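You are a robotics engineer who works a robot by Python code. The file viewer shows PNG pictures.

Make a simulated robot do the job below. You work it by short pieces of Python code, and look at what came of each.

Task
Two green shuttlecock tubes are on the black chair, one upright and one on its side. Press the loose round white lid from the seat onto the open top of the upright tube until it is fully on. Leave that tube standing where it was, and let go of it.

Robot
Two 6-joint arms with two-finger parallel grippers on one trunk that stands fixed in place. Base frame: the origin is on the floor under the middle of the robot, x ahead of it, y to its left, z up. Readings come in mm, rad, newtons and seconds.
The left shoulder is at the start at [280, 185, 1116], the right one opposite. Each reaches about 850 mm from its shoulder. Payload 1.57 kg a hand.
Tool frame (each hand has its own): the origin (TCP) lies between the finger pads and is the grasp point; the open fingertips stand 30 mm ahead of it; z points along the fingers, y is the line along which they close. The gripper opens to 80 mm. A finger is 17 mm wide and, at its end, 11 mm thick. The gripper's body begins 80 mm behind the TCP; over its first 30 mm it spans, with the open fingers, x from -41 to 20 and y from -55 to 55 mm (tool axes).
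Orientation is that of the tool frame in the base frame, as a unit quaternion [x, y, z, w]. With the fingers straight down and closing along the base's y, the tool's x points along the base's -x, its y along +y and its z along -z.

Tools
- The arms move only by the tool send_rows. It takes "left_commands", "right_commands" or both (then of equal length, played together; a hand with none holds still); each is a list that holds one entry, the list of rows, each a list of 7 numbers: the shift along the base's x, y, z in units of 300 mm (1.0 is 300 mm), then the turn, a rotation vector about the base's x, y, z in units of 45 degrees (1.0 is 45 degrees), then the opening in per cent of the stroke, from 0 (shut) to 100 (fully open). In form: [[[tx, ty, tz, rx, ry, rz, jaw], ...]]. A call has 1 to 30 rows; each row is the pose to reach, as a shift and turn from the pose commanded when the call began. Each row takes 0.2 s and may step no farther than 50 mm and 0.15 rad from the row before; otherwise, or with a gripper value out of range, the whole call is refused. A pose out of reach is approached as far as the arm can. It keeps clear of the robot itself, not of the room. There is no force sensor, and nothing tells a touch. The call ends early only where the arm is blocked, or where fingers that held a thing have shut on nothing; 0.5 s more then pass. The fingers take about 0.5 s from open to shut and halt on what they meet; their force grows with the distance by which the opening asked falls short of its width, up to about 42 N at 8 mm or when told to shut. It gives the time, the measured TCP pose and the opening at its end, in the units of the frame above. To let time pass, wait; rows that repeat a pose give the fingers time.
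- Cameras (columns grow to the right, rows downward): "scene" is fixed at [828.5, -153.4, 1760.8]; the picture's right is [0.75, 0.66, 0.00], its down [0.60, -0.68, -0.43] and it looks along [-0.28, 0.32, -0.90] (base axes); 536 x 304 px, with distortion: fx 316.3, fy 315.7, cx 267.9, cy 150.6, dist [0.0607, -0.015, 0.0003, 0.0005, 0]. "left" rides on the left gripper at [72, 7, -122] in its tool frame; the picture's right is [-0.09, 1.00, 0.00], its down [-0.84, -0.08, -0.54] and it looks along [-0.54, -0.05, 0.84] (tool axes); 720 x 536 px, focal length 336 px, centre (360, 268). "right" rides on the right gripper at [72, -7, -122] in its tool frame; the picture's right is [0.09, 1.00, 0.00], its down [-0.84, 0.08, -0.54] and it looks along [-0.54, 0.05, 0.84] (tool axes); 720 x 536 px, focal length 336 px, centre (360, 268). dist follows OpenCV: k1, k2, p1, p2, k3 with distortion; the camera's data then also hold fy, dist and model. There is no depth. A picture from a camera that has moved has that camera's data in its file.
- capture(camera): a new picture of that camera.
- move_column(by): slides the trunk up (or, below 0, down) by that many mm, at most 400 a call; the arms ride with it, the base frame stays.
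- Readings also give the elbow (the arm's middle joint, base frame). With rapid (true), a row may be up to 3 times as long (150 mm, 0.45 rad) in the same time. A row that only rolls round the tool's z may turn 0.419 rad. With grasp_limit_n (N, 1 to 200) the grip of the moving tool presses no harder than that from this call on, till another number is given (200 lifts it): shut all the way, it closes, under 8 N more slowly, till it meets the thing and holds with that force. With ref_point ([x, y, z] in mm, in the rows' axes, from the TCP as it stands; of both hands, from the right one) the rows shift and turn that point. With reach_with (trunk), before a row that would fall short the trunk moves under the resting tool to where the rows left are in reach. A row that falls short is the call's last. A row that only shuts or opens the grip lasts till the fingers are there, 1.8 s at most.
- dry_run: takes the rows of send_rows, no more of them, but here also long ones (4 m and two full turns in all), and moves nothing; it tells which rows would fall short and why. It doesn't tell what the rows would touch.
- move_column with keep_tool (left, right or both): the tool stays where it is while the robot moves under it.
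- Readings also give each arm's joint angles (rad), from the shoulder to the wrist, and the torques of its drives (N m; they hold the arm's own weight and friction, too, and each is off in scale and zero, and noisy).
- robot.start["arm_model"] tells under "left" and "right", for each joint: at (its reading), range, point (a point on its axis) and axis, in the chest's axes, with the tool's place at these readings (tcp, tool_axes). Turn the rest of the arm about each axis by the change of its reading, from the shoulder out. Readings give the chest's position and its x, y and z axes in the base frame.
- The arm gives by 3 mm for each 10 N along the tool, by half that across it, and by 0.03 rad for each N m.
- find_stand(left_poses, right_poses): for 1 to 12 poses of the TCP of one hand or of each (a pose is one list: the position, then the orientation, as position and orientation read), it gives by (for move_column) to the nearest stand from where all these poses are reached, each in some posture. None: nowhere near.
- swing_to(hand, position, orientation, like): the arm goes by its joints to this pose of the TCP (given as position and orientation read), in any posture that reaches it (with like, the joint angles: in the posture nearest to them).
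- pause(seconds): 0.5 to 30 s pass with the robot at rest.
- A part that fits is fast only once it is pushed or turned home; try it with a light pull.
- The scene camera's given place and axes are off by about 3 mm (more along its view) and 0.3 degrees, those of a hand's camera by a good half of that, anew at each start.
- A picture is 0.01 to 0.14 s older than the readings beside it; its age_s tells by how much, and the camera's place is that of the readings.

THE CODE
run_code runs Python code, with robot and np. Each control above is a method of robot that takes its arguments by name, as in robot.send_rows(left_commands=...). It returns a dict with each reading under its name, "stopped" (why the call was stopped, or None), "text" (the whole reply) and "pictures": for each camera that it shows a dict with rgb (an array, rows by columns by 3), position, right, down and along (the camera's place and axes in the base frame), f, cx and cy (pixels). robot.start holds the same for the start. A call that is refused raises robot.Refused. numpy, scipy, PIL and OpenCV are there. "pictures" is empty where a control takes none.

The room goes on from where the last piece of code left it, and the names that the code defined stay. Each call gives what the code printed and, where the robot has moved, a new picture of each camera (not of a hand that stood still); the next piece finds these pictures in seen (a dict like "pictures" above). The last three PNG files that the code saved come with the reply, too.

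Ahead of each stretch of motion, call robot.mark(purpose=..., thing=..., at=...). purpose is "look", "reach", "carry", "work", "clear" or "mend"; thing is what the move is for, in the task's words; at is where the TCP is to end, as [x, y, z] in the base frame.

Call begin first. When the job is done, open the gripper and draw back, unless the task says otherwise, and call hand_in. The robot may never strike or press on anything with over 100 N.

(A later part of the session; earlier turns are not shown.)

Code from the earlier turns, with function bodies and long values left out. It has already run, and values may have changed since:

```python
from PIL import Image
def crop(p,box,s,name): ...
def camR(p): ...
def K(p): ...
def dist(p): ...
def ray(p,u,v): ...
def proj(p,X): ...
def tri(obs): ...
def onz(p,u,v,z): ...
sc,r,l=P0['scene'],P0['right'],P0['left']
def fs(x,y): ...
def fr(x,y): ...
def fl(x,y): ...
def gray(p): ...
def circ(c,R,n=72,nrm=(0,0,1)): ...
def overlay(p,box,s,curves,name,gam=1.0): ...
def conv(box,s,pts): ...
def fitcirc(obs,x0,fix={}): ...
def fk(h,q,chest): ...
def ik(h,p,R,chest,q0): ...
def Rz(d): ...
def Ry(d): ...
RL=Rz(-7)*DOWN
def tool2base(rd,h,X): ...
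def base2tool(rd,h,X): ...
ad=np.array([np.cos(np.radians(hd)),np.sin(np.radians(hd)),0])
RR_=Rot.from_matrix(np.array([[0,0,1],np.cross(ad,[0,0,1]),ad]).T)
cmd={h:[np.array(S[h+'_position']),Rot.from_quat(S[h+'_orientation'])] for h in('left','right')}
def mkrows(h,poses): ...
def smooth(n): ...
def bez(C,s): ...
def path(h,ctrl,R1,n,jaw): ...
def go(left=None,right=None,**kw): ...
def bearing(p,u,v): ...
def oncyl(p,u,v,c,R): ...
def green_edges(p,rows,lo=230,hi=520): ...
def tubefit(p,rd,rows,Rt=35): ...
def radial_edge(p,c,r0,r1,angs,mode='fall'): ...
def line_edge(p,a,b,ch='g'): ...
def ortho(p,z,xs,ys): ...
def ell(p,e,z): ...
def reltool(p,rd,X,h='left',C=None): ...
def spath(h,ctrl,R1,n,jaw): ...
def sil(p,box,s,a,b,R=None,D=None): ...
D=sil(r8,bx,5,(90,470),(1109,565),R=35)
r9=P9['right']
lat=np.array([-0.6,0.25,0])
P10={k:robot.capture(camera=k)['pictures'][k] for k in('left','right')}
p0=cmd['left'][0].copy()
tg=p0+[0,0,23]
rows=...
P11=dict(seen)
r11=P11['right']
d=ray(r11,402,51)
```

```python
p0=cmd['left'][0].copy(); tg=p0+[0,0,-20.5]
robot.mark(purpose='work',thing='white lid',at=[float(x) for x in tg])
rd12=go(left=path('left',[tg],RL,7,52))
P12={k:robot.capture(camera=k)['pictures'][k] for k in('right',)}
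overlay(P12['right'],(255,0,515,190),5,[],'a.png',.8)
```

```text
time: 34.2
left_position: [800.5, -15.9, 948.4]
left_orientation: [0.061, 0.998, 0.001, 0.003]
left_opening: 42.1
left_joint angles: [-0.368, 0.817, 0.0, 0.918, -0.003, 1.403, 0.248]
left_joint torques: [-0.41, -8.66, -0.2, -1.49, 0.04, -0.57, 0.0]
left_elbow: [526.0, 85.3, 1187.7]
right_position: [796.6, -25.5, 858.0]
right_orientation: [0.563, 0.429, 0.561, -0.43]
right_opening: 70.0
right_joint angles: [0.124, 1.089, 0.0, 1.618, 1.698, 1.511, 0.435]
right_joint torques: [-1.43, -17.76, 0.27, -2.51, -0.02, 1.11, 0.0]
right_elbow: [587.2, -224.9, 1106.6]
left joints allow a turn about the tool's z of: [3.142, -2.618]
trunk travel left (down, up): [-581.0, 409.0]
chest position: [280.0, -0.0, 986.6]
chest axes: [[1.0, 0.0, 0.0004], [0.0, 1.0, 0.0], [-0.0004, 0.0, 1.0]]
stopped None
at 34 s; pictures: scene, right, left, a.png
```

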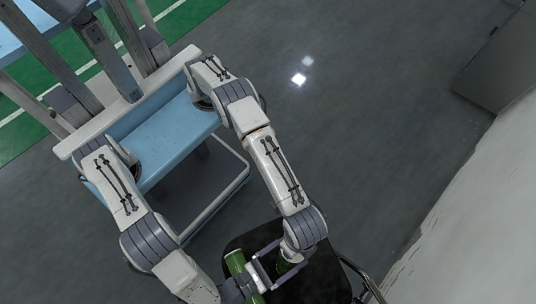

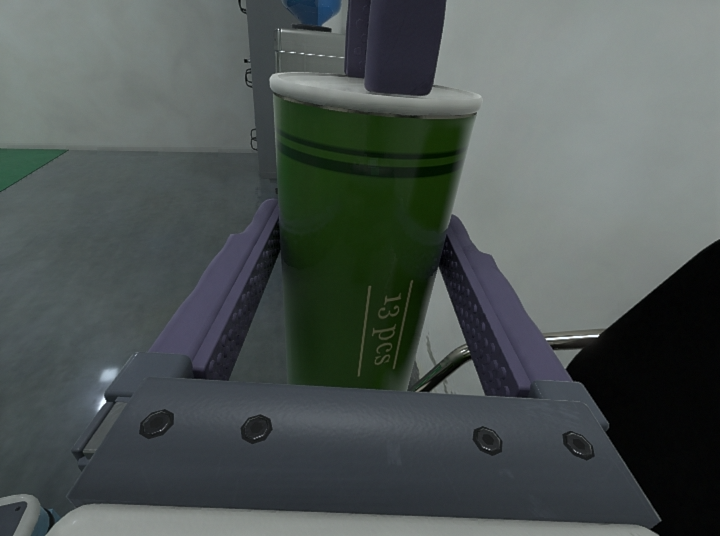

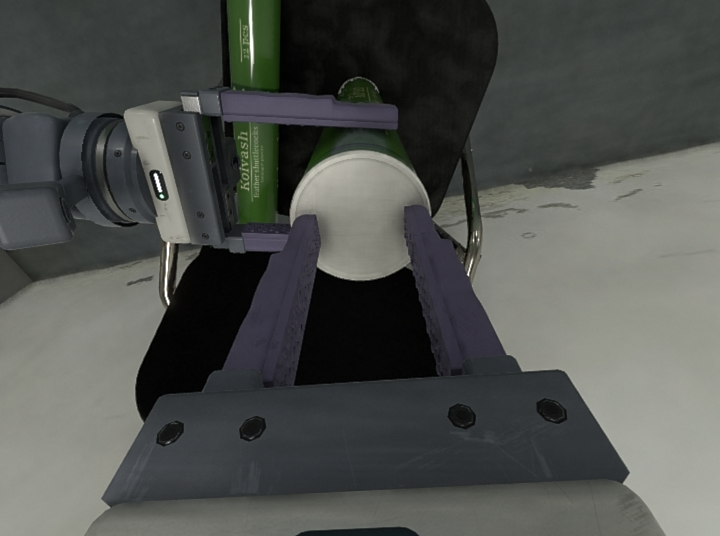

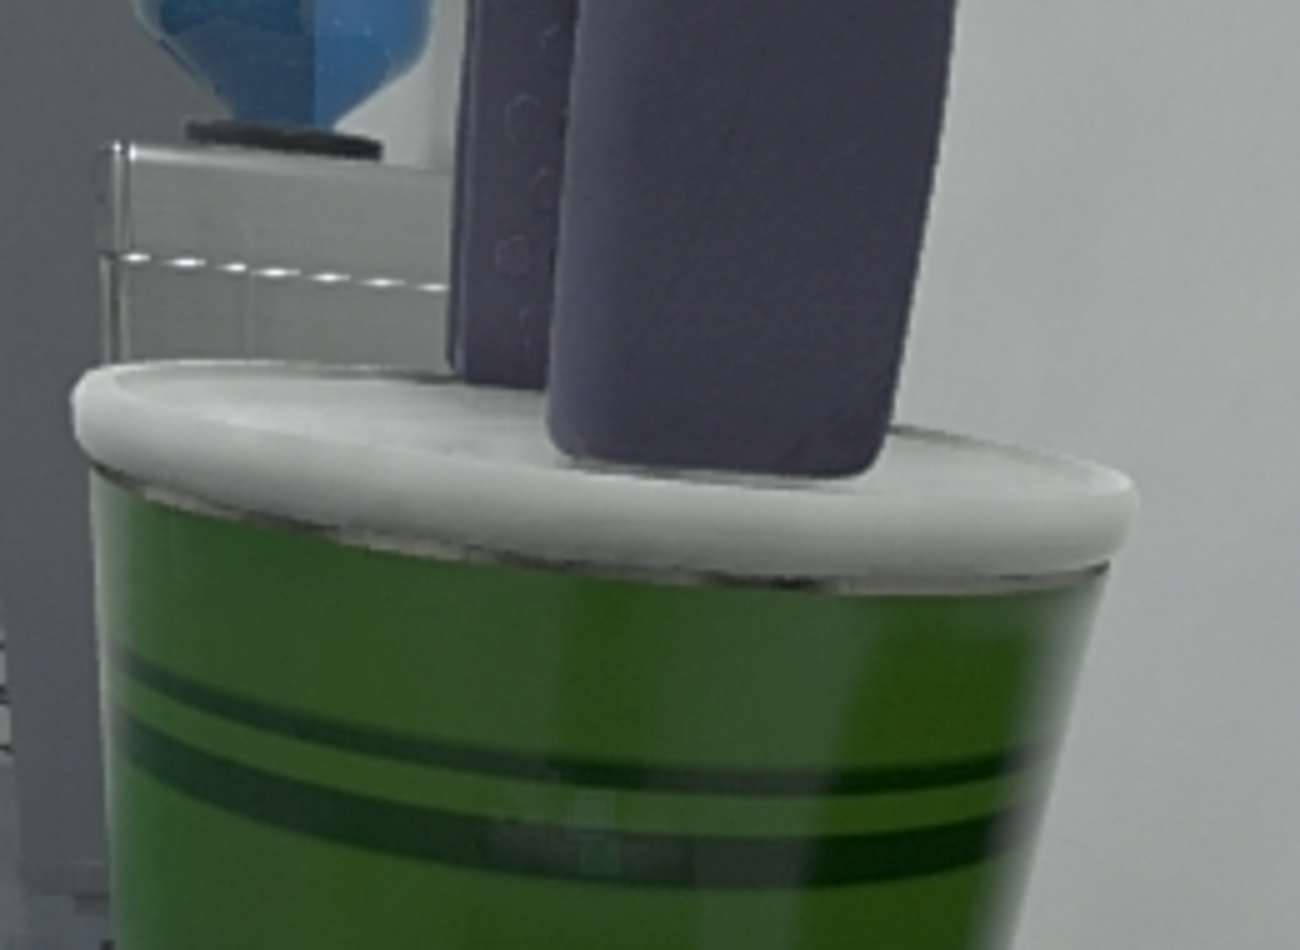

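```python
tg=cmd['left'][0]+[0,0,-7]
robot.mark(purpose='work',thing='white lid',at=[float(x) for x in tg])
rd13=go(left=path('left',[tg],RL,3,52))
P13={k:robot.capture(camera=k)['pictures'][k] for k in('right',)}
overlay(P13['right'],(255,0,515,190),5,[],'a.png',.8)
```

```text
time: 35.1
left_position: [799.6, -15.5, 948.2]
left_orientation: [0.062, 0.998, 0.0, 0.005]
left_opening: 42.1
left_joint angles: [-0.368, 0.813, 0.0, 0.927, -0.003, 1.393, 0.246]
left_joint torques: [-0.55, -2.41, -0.08, 2.06, 0.02, -0.85, 0.03]
left_elbow: [524.5, 90.6, 1184.6]
right_position: [798.0, -25.6, 857.9]
right_orientation: [0.563, 0.429, 0.56, -0.43]
right_opening: 70.1
right_joint angles: [0.124, 1.091, 0.0, 1.618, 1.698, 1.51, 0.435]
right_joint torques: [-1.73, -18.08, 0.25, -2.98, -0.08, 1.62, 0.01]
right_elbow: [585.7, -223.9, 1107.0]
left joints allow a turn about the tool's z of: [3.142, -2.618]
trunk travel left (down, up): [-581.0, 409.0]
chest position: [280.1, 0.7, 986.1]
chest axes: [[1.0, 0.0, 0.0007], [0.0, 1.0, 0.0], [-0.0007, 0.0, 1.0]]
stopped None
at 35 s; pictures: scene, right, a.png
```

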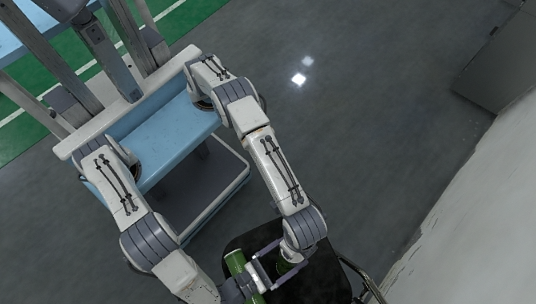

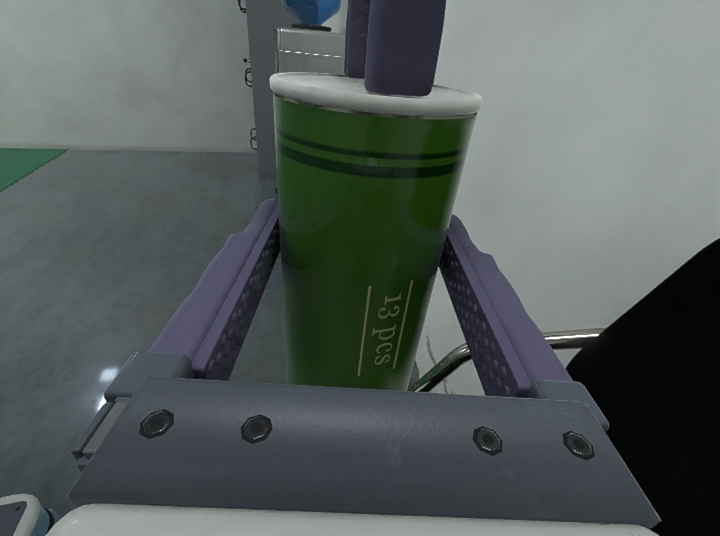

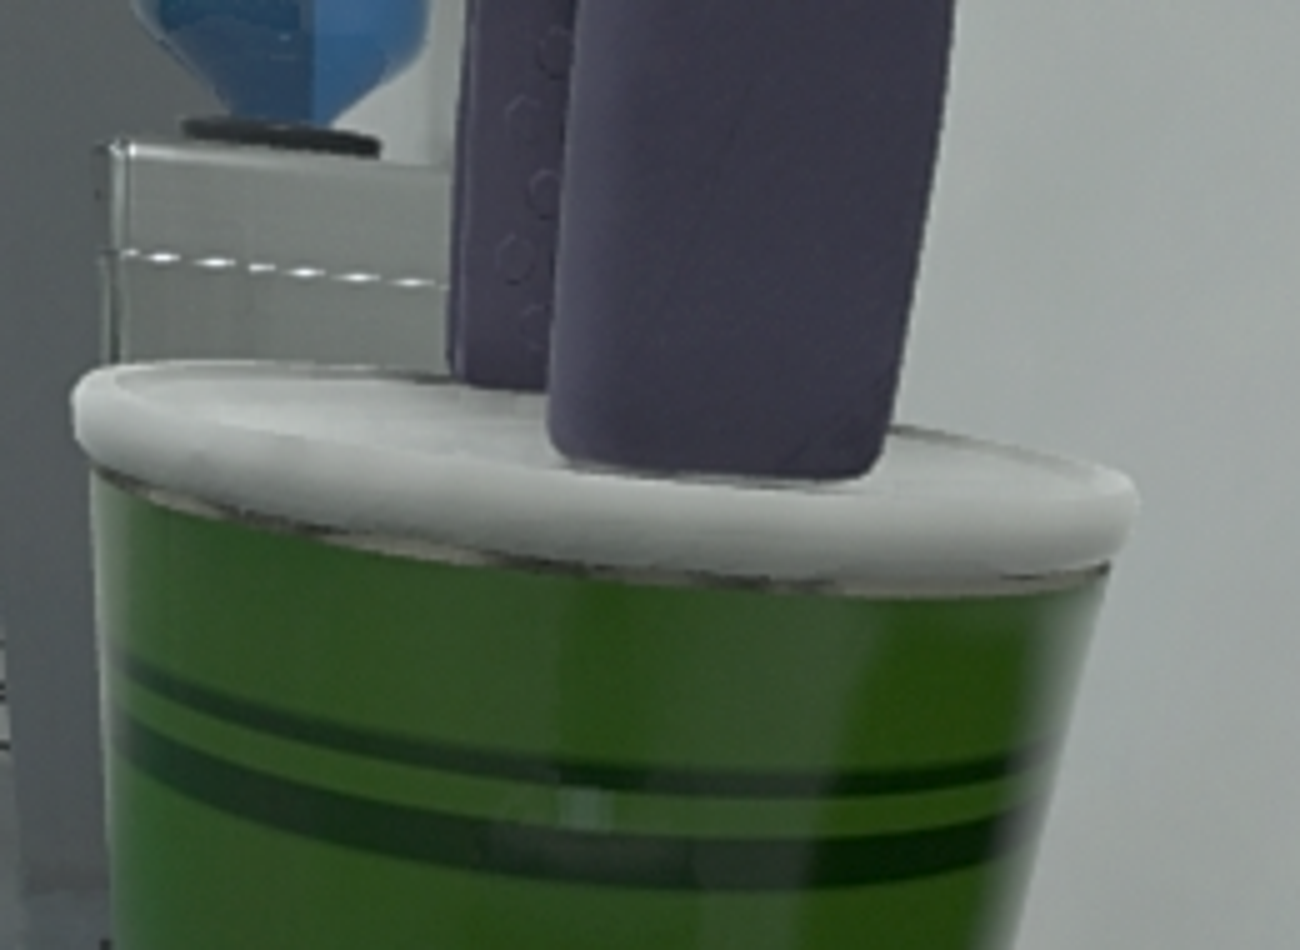

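```python
p0=cmd['left'][0].copy(); xy=p0*[1,1,0]
def Z(z): return xy+[0,0,z]
robot.mark(purpose='work',thing='white lid (light pull check)',at=[float(x) for x in Z(945.7)])
rows=[(Z(938),RL,52),(Z(947),RL,52),(Z(953),RL,52),(Z(953),RL,98),(Z(949),RL,98),(Z(945.7),RL,98),(Z(945.7),RL,0)]
rd14=go(left=rows,grasp_limit_n=10)
P14={k:robot.capture(camera=k)['pictures'][k] for k in('right',)}
overlay(P14['right'],(255,0,515,190),5,[],'a.png',.8)
```

```text
time: 38.0
left_position: [802.0, -15.2, 945.7]
left_orientation: [0.061, 0.998, 0.001, 0.001]
left_opening: 69.4
left_joint angles: [-0.368, 0.819, 0.0, 0.922, -0.003, 1.4, 0.246]
left_joint torques: [-0.35, -16.95, -0.02, -5.72, -0.01, -0.04, 0.0]
left_elbow: [525.9, 90.0, 1186.4]
right_position: [797.2, -24.6, 858.7]
right_orientation: [0.563, 0.43, 0.559, -0.431]
right_opening: 69.7
right_joint angles: [0.124, 1.086, 0.0, 1.623, 1.696, 1.51, 0.433]
right_joint torques: [-0.49, -17.85, 0.25, -3.44, 0.56, 1.13, 0.01]
right_elbow: [584.6, -224.4, 1108.1]
left joints allow a turn about the tool's z of: [3.142, -2.618]
trunk travel left (down, up): [-581.0, 409.0]
chest position: [279.7, -0.5, 986.9]
chest axes: [[1.0, 0.0, -0.0001], [0.0, 1.0, 0.0], [0.0001, 0.0, 1.0]]
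stopped None
at 38 s; pictures: scene, right, left, a.png
```

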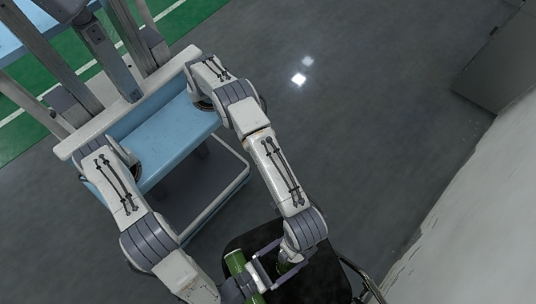

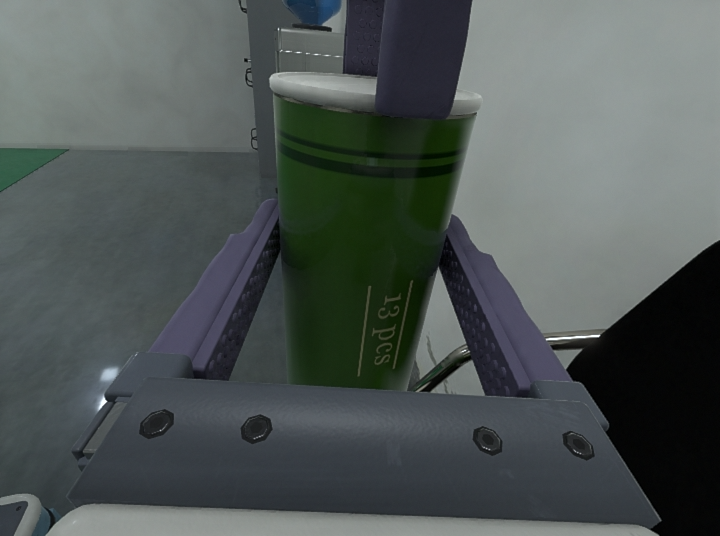

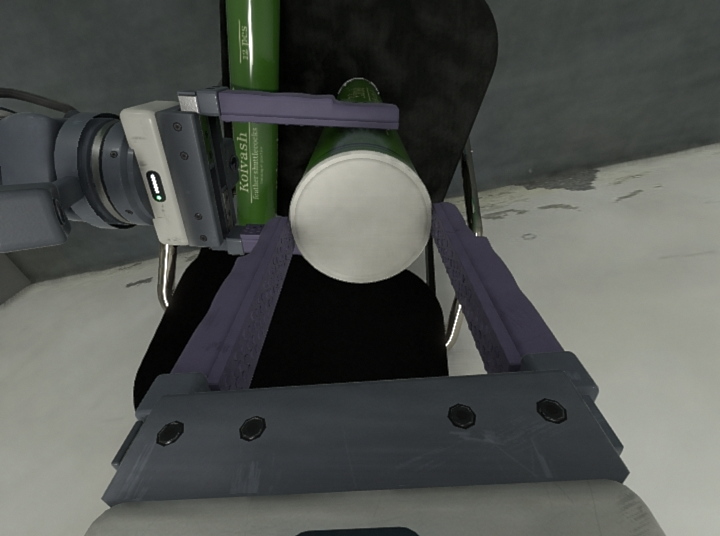

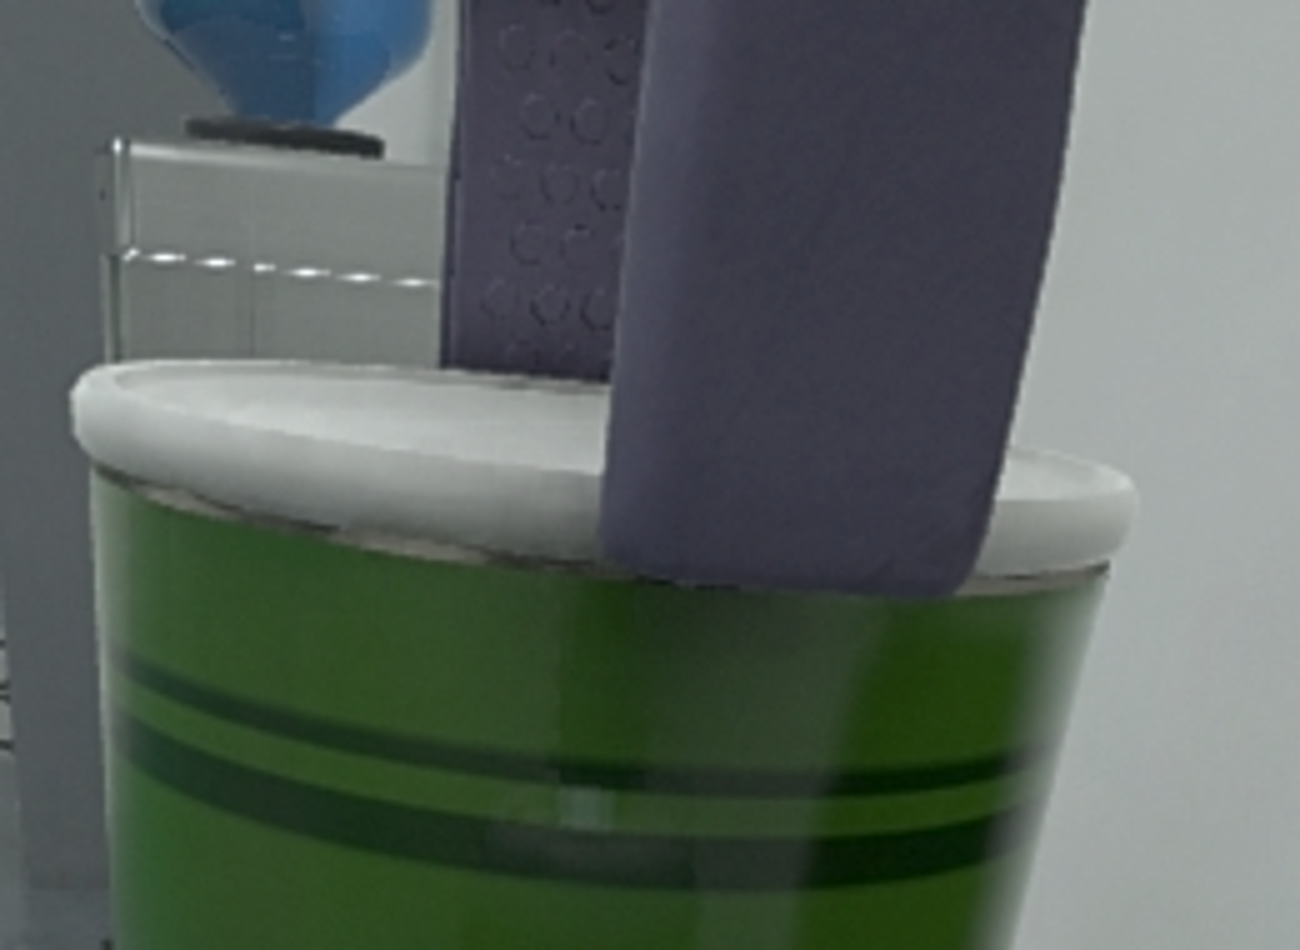

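```python
robot.mark(purpose='work',thing='white lid (light pull check)',at=[float(x) for x in Z(948.7)])
rd15=go(left=[(Z(947.2),RL,0),(Z(948.7),RL,0)])
P15={k:robot.capture(camera=k)['pictures'][k] for k in('right','left')}
overlay(P15['right'],(255,0,515,190),5,[],'a.png',.8)
```

```text
time: 38.8
left_position: [800.8, -14.9, 946.5]
left_orientation: [0.061, 0.998, 0.002, 0.001]
left_opening: 69.4
left_joint angles: [-0.368, 0.82, 0.0, 0.915, -0.003, 1.405, 0.248]
left_joint torques: [-0.38, -20.15, 0.02, -6.94, -0.09, 0.09, 0.08]
left_elbow: [525.9, 90.0, 1186.4]
right_position: [796.3, -24.2, 859.5]
right_orientation: [0.562, 0.429, 0.561, -0.43]
right_opening: 69.7
right_joint angles: [0.124, 1.082, 0.0, 1.623, 1.698, 1.511, 0.435]
right_joint torques: [-0.5, -16.15, 0.35, -2.5, 0.14, 0.28, 0.04]
right_elbow: [584.1, -224.0, 1110.0]
left joints allow a turn about the tool's z of: [3.142, -2.618]
trunk travel left (down, up): [-581.0, 409.0]
chest position: [279.7, -0.5, 986.9]
chest axes: [[1.0, 0.0, -0.0001], [0.0, 1.0, 0.0], [0.0001, 0.0, 1.0]]
stopped None
at 39 s; pictures: scene, right, a.png
```

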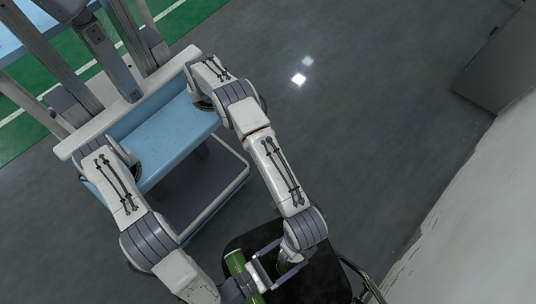

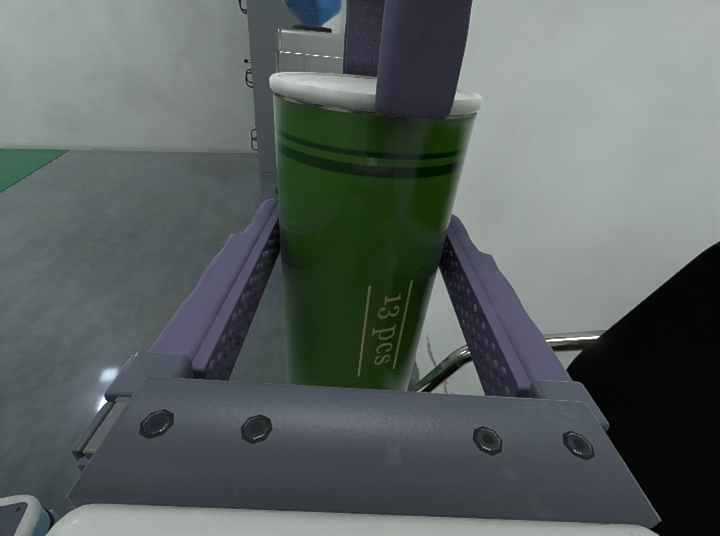

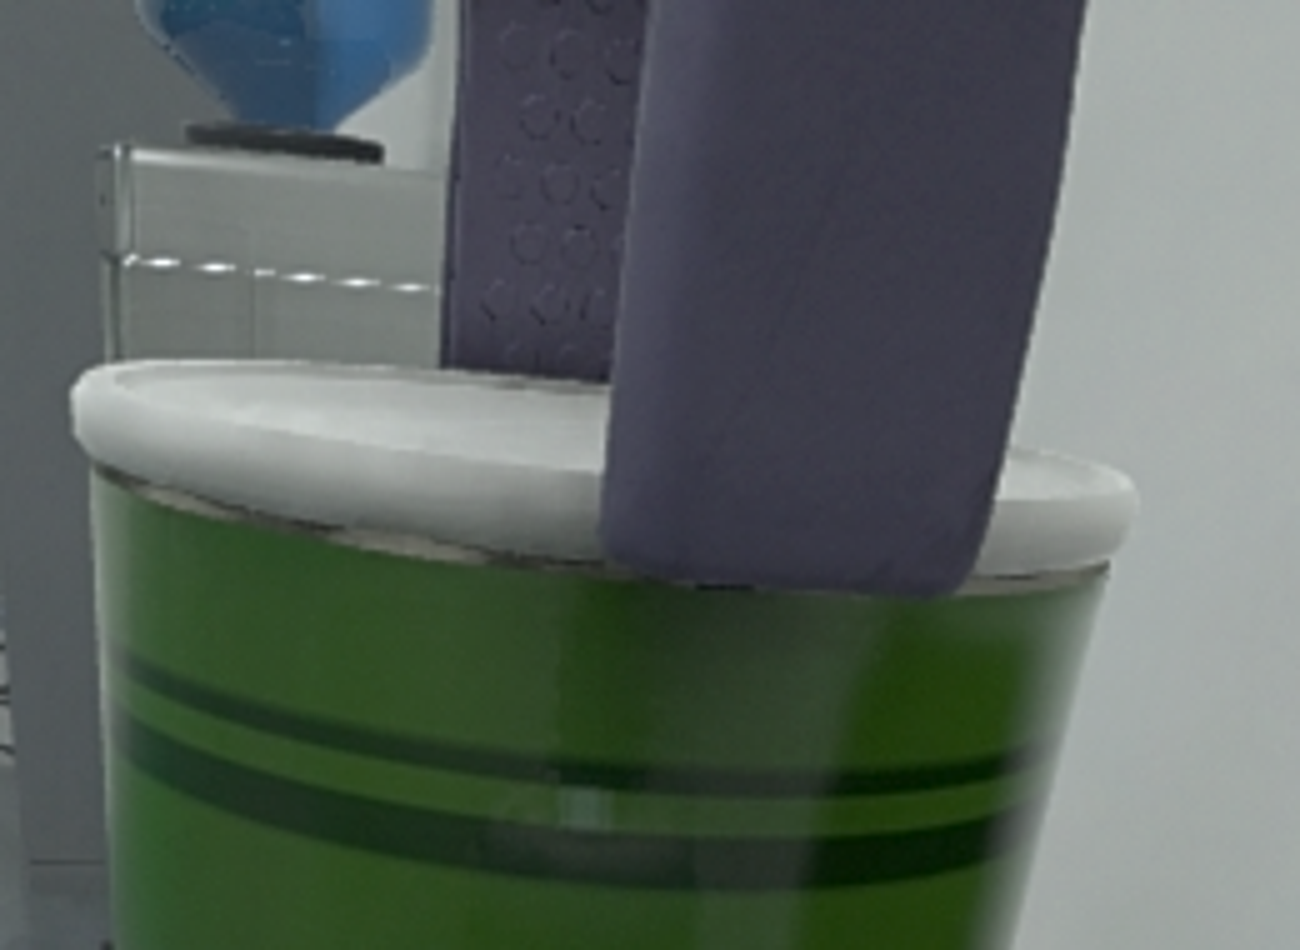

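```python
tg=np.array([715,75,1020.])
robot.mark(purpose='clear',thing='white lid',at=[float(x) for x in tg])
rows=[(Z(945.3),RL,0),(Z(945.3),RL,100)]+[(bez([Z(945.3),Z(1000),tg],s),RL,100) for s in smooth(9)]
rd16=go(left=rows)
tr=cmd['right'][0]-ad*150
robot.mark(purpose='clear',thing='upright tube',at=[float(x) for x in tr])
rd17=go(right=[(cmd['right'][0],RR_,100)]+path('right',[tr],RR_,9,100))
```

```text
time: 41.8
left_position: [715.4, 73.8, 1019.7]
left_orientation: [0.061, 0.998, 0.002, 0.001]
left_opening: 80.0
left_joint angles: [-0.251, 0.382, 0.0, 1.422, -0.003, 1.335, 0.131]
left_joint torques: [-0.27, -12.58, 0.0, -5.18, -0.09, 0.07, 0.01]
left_elbow: [431.5, 145.7, 1277.2]
right_position: [795.9, -24.3, 858.9]
right_orientation: [0.563, 0.429, 0.561, -0.43]
right_opening: 69.7
right_joint angles: [0.124, 1.086, 0.0, 1.623, 1.696, 1.51, 0.433]
right_joint torques: [-0.33, -18.27, 0.25, -3.27, 0.59, 1.08, 0.02]
right_elbow: [583.7, -223.9, 1106.4]
left joints allow a turn about the tool's z of: [3.142, -2.793]
trunk travel left (down, up): [-581.0, 409.0]
chest position: [279.7, -0.5, 986.9]
chest axes: [[1.0, 0.0, -0.0001], [0.0, 1.0, 0.0], [0.0001, 0.0, 1.0]]
stopped None
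time: 44.5
left_position: [715.1, 74.1, 1019.6]
left_orientation: [0.061, 0.998, 0.002, 0.001]
left_opening: 80.0
left_joint angles: [-0.251, 0.382, 0.0, 1.424, -0.003, 1.335, 0.131]
left_joint torques: [-0.26, -12.28, -0.15, -5.42, -0.05, 0.03, 0.01]
left_elbow: [429.7, 146.3, 1276.8]
right_position: [757.5, -170.1, 859.6]
right_orientation: [0.562, 0.43, 0.56, -0.431]
right_opening: 79.8
right_joint angles: [0.45, 1.087, 0.0, 1.609, 1.401, 1.649, 0.442]
right_joint torques: [-0.03, -16.68, 0.25, -3.33, 0.4, 1.0, -0.01]
right_elbow: [557.5, -320.3, 1109.3]
right joints allow a turn about the tool's z of: [2.443, -3.316]
trunk travel left (down, up): [-581.0, 409.0]
chest position: [279.7, -0.5, 986.9]
chest axes: [[1.0, 0.0, -0.0001], [0.0, 1.0, 0.0001], [0.0001, -0.0001, 1.0]]
stopped None
at 45 s; pictures: scene, right, left
```

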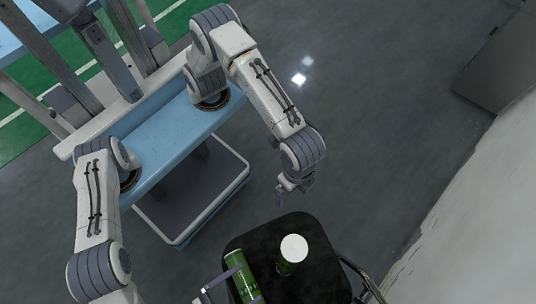

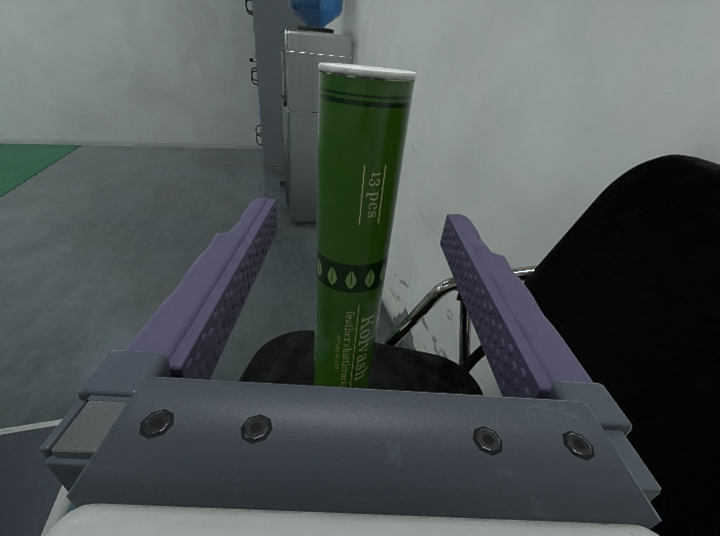

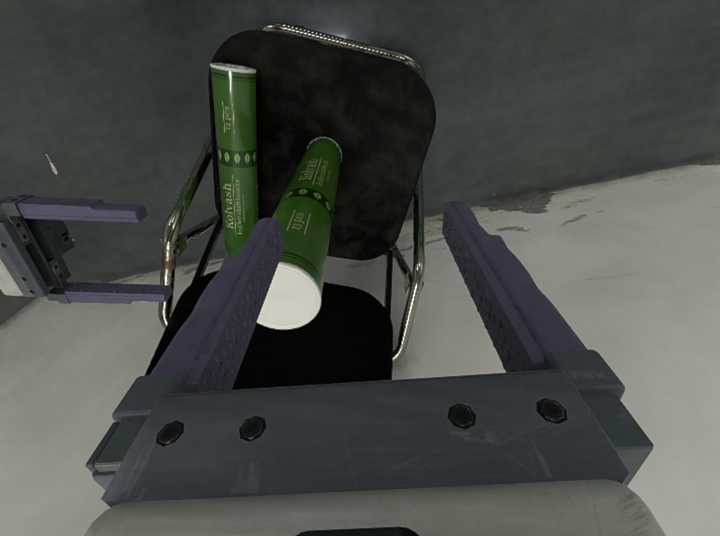

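```python
a=np.asarray(sc['rgb'])[200:304,210:370];b=np.asarray(seen['scene']['rgb'])[200:304,210:370]
Image.fromarray(np.hstack([a,b]).astype(np.uint8)).resize((1280,416),Image.BICUBIC).save('a.png')
overlay(seen['right'],(305,50,430,120),8,[],'b.png',.8)
tubefit(seen['right'],rd17,[115,130,150])
```

```text
115 317.9 408.5 285.6 [800.  -11.4] [ 3.000e-01 -1.000e-01  1.637e+02]
130 318.3 406.4 287.5 [800.9  -9.7] [  0.3   0.2 165.5]
150 317.6 403.2 286.4 [800.4 -10.7] [3.000e-01 1.000e-01 1.644e+02]
at 45 s; pictures: a.png, b.png
```

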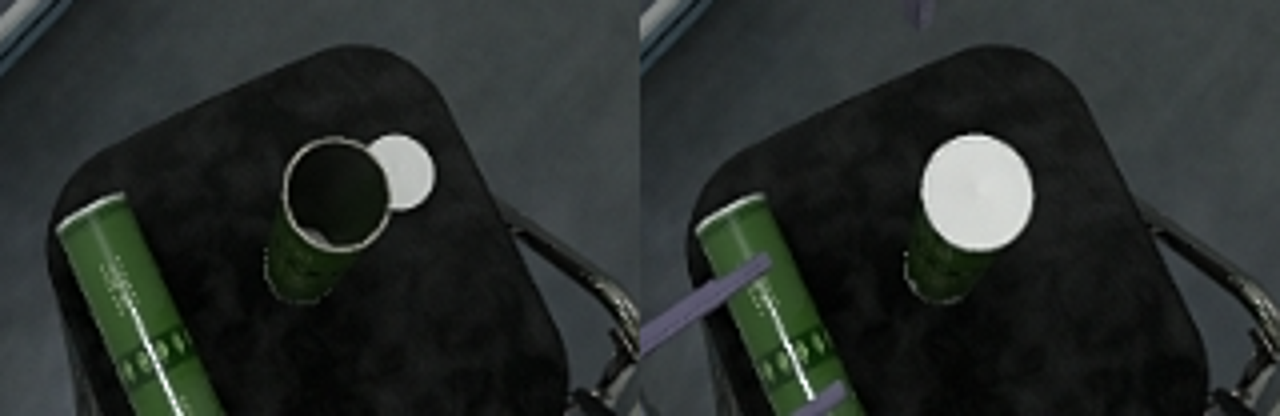

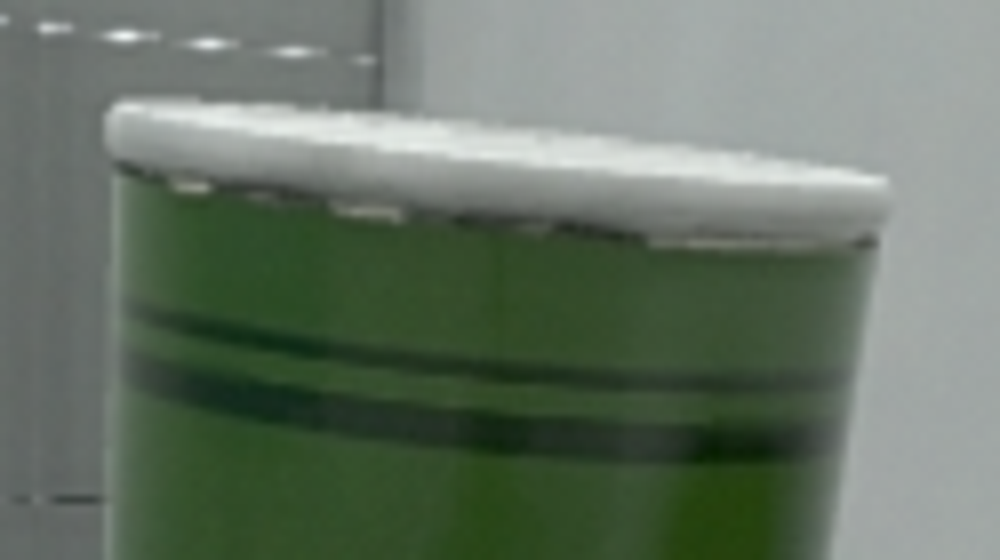

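Request:
hand_in()

```text
Handed in.
```

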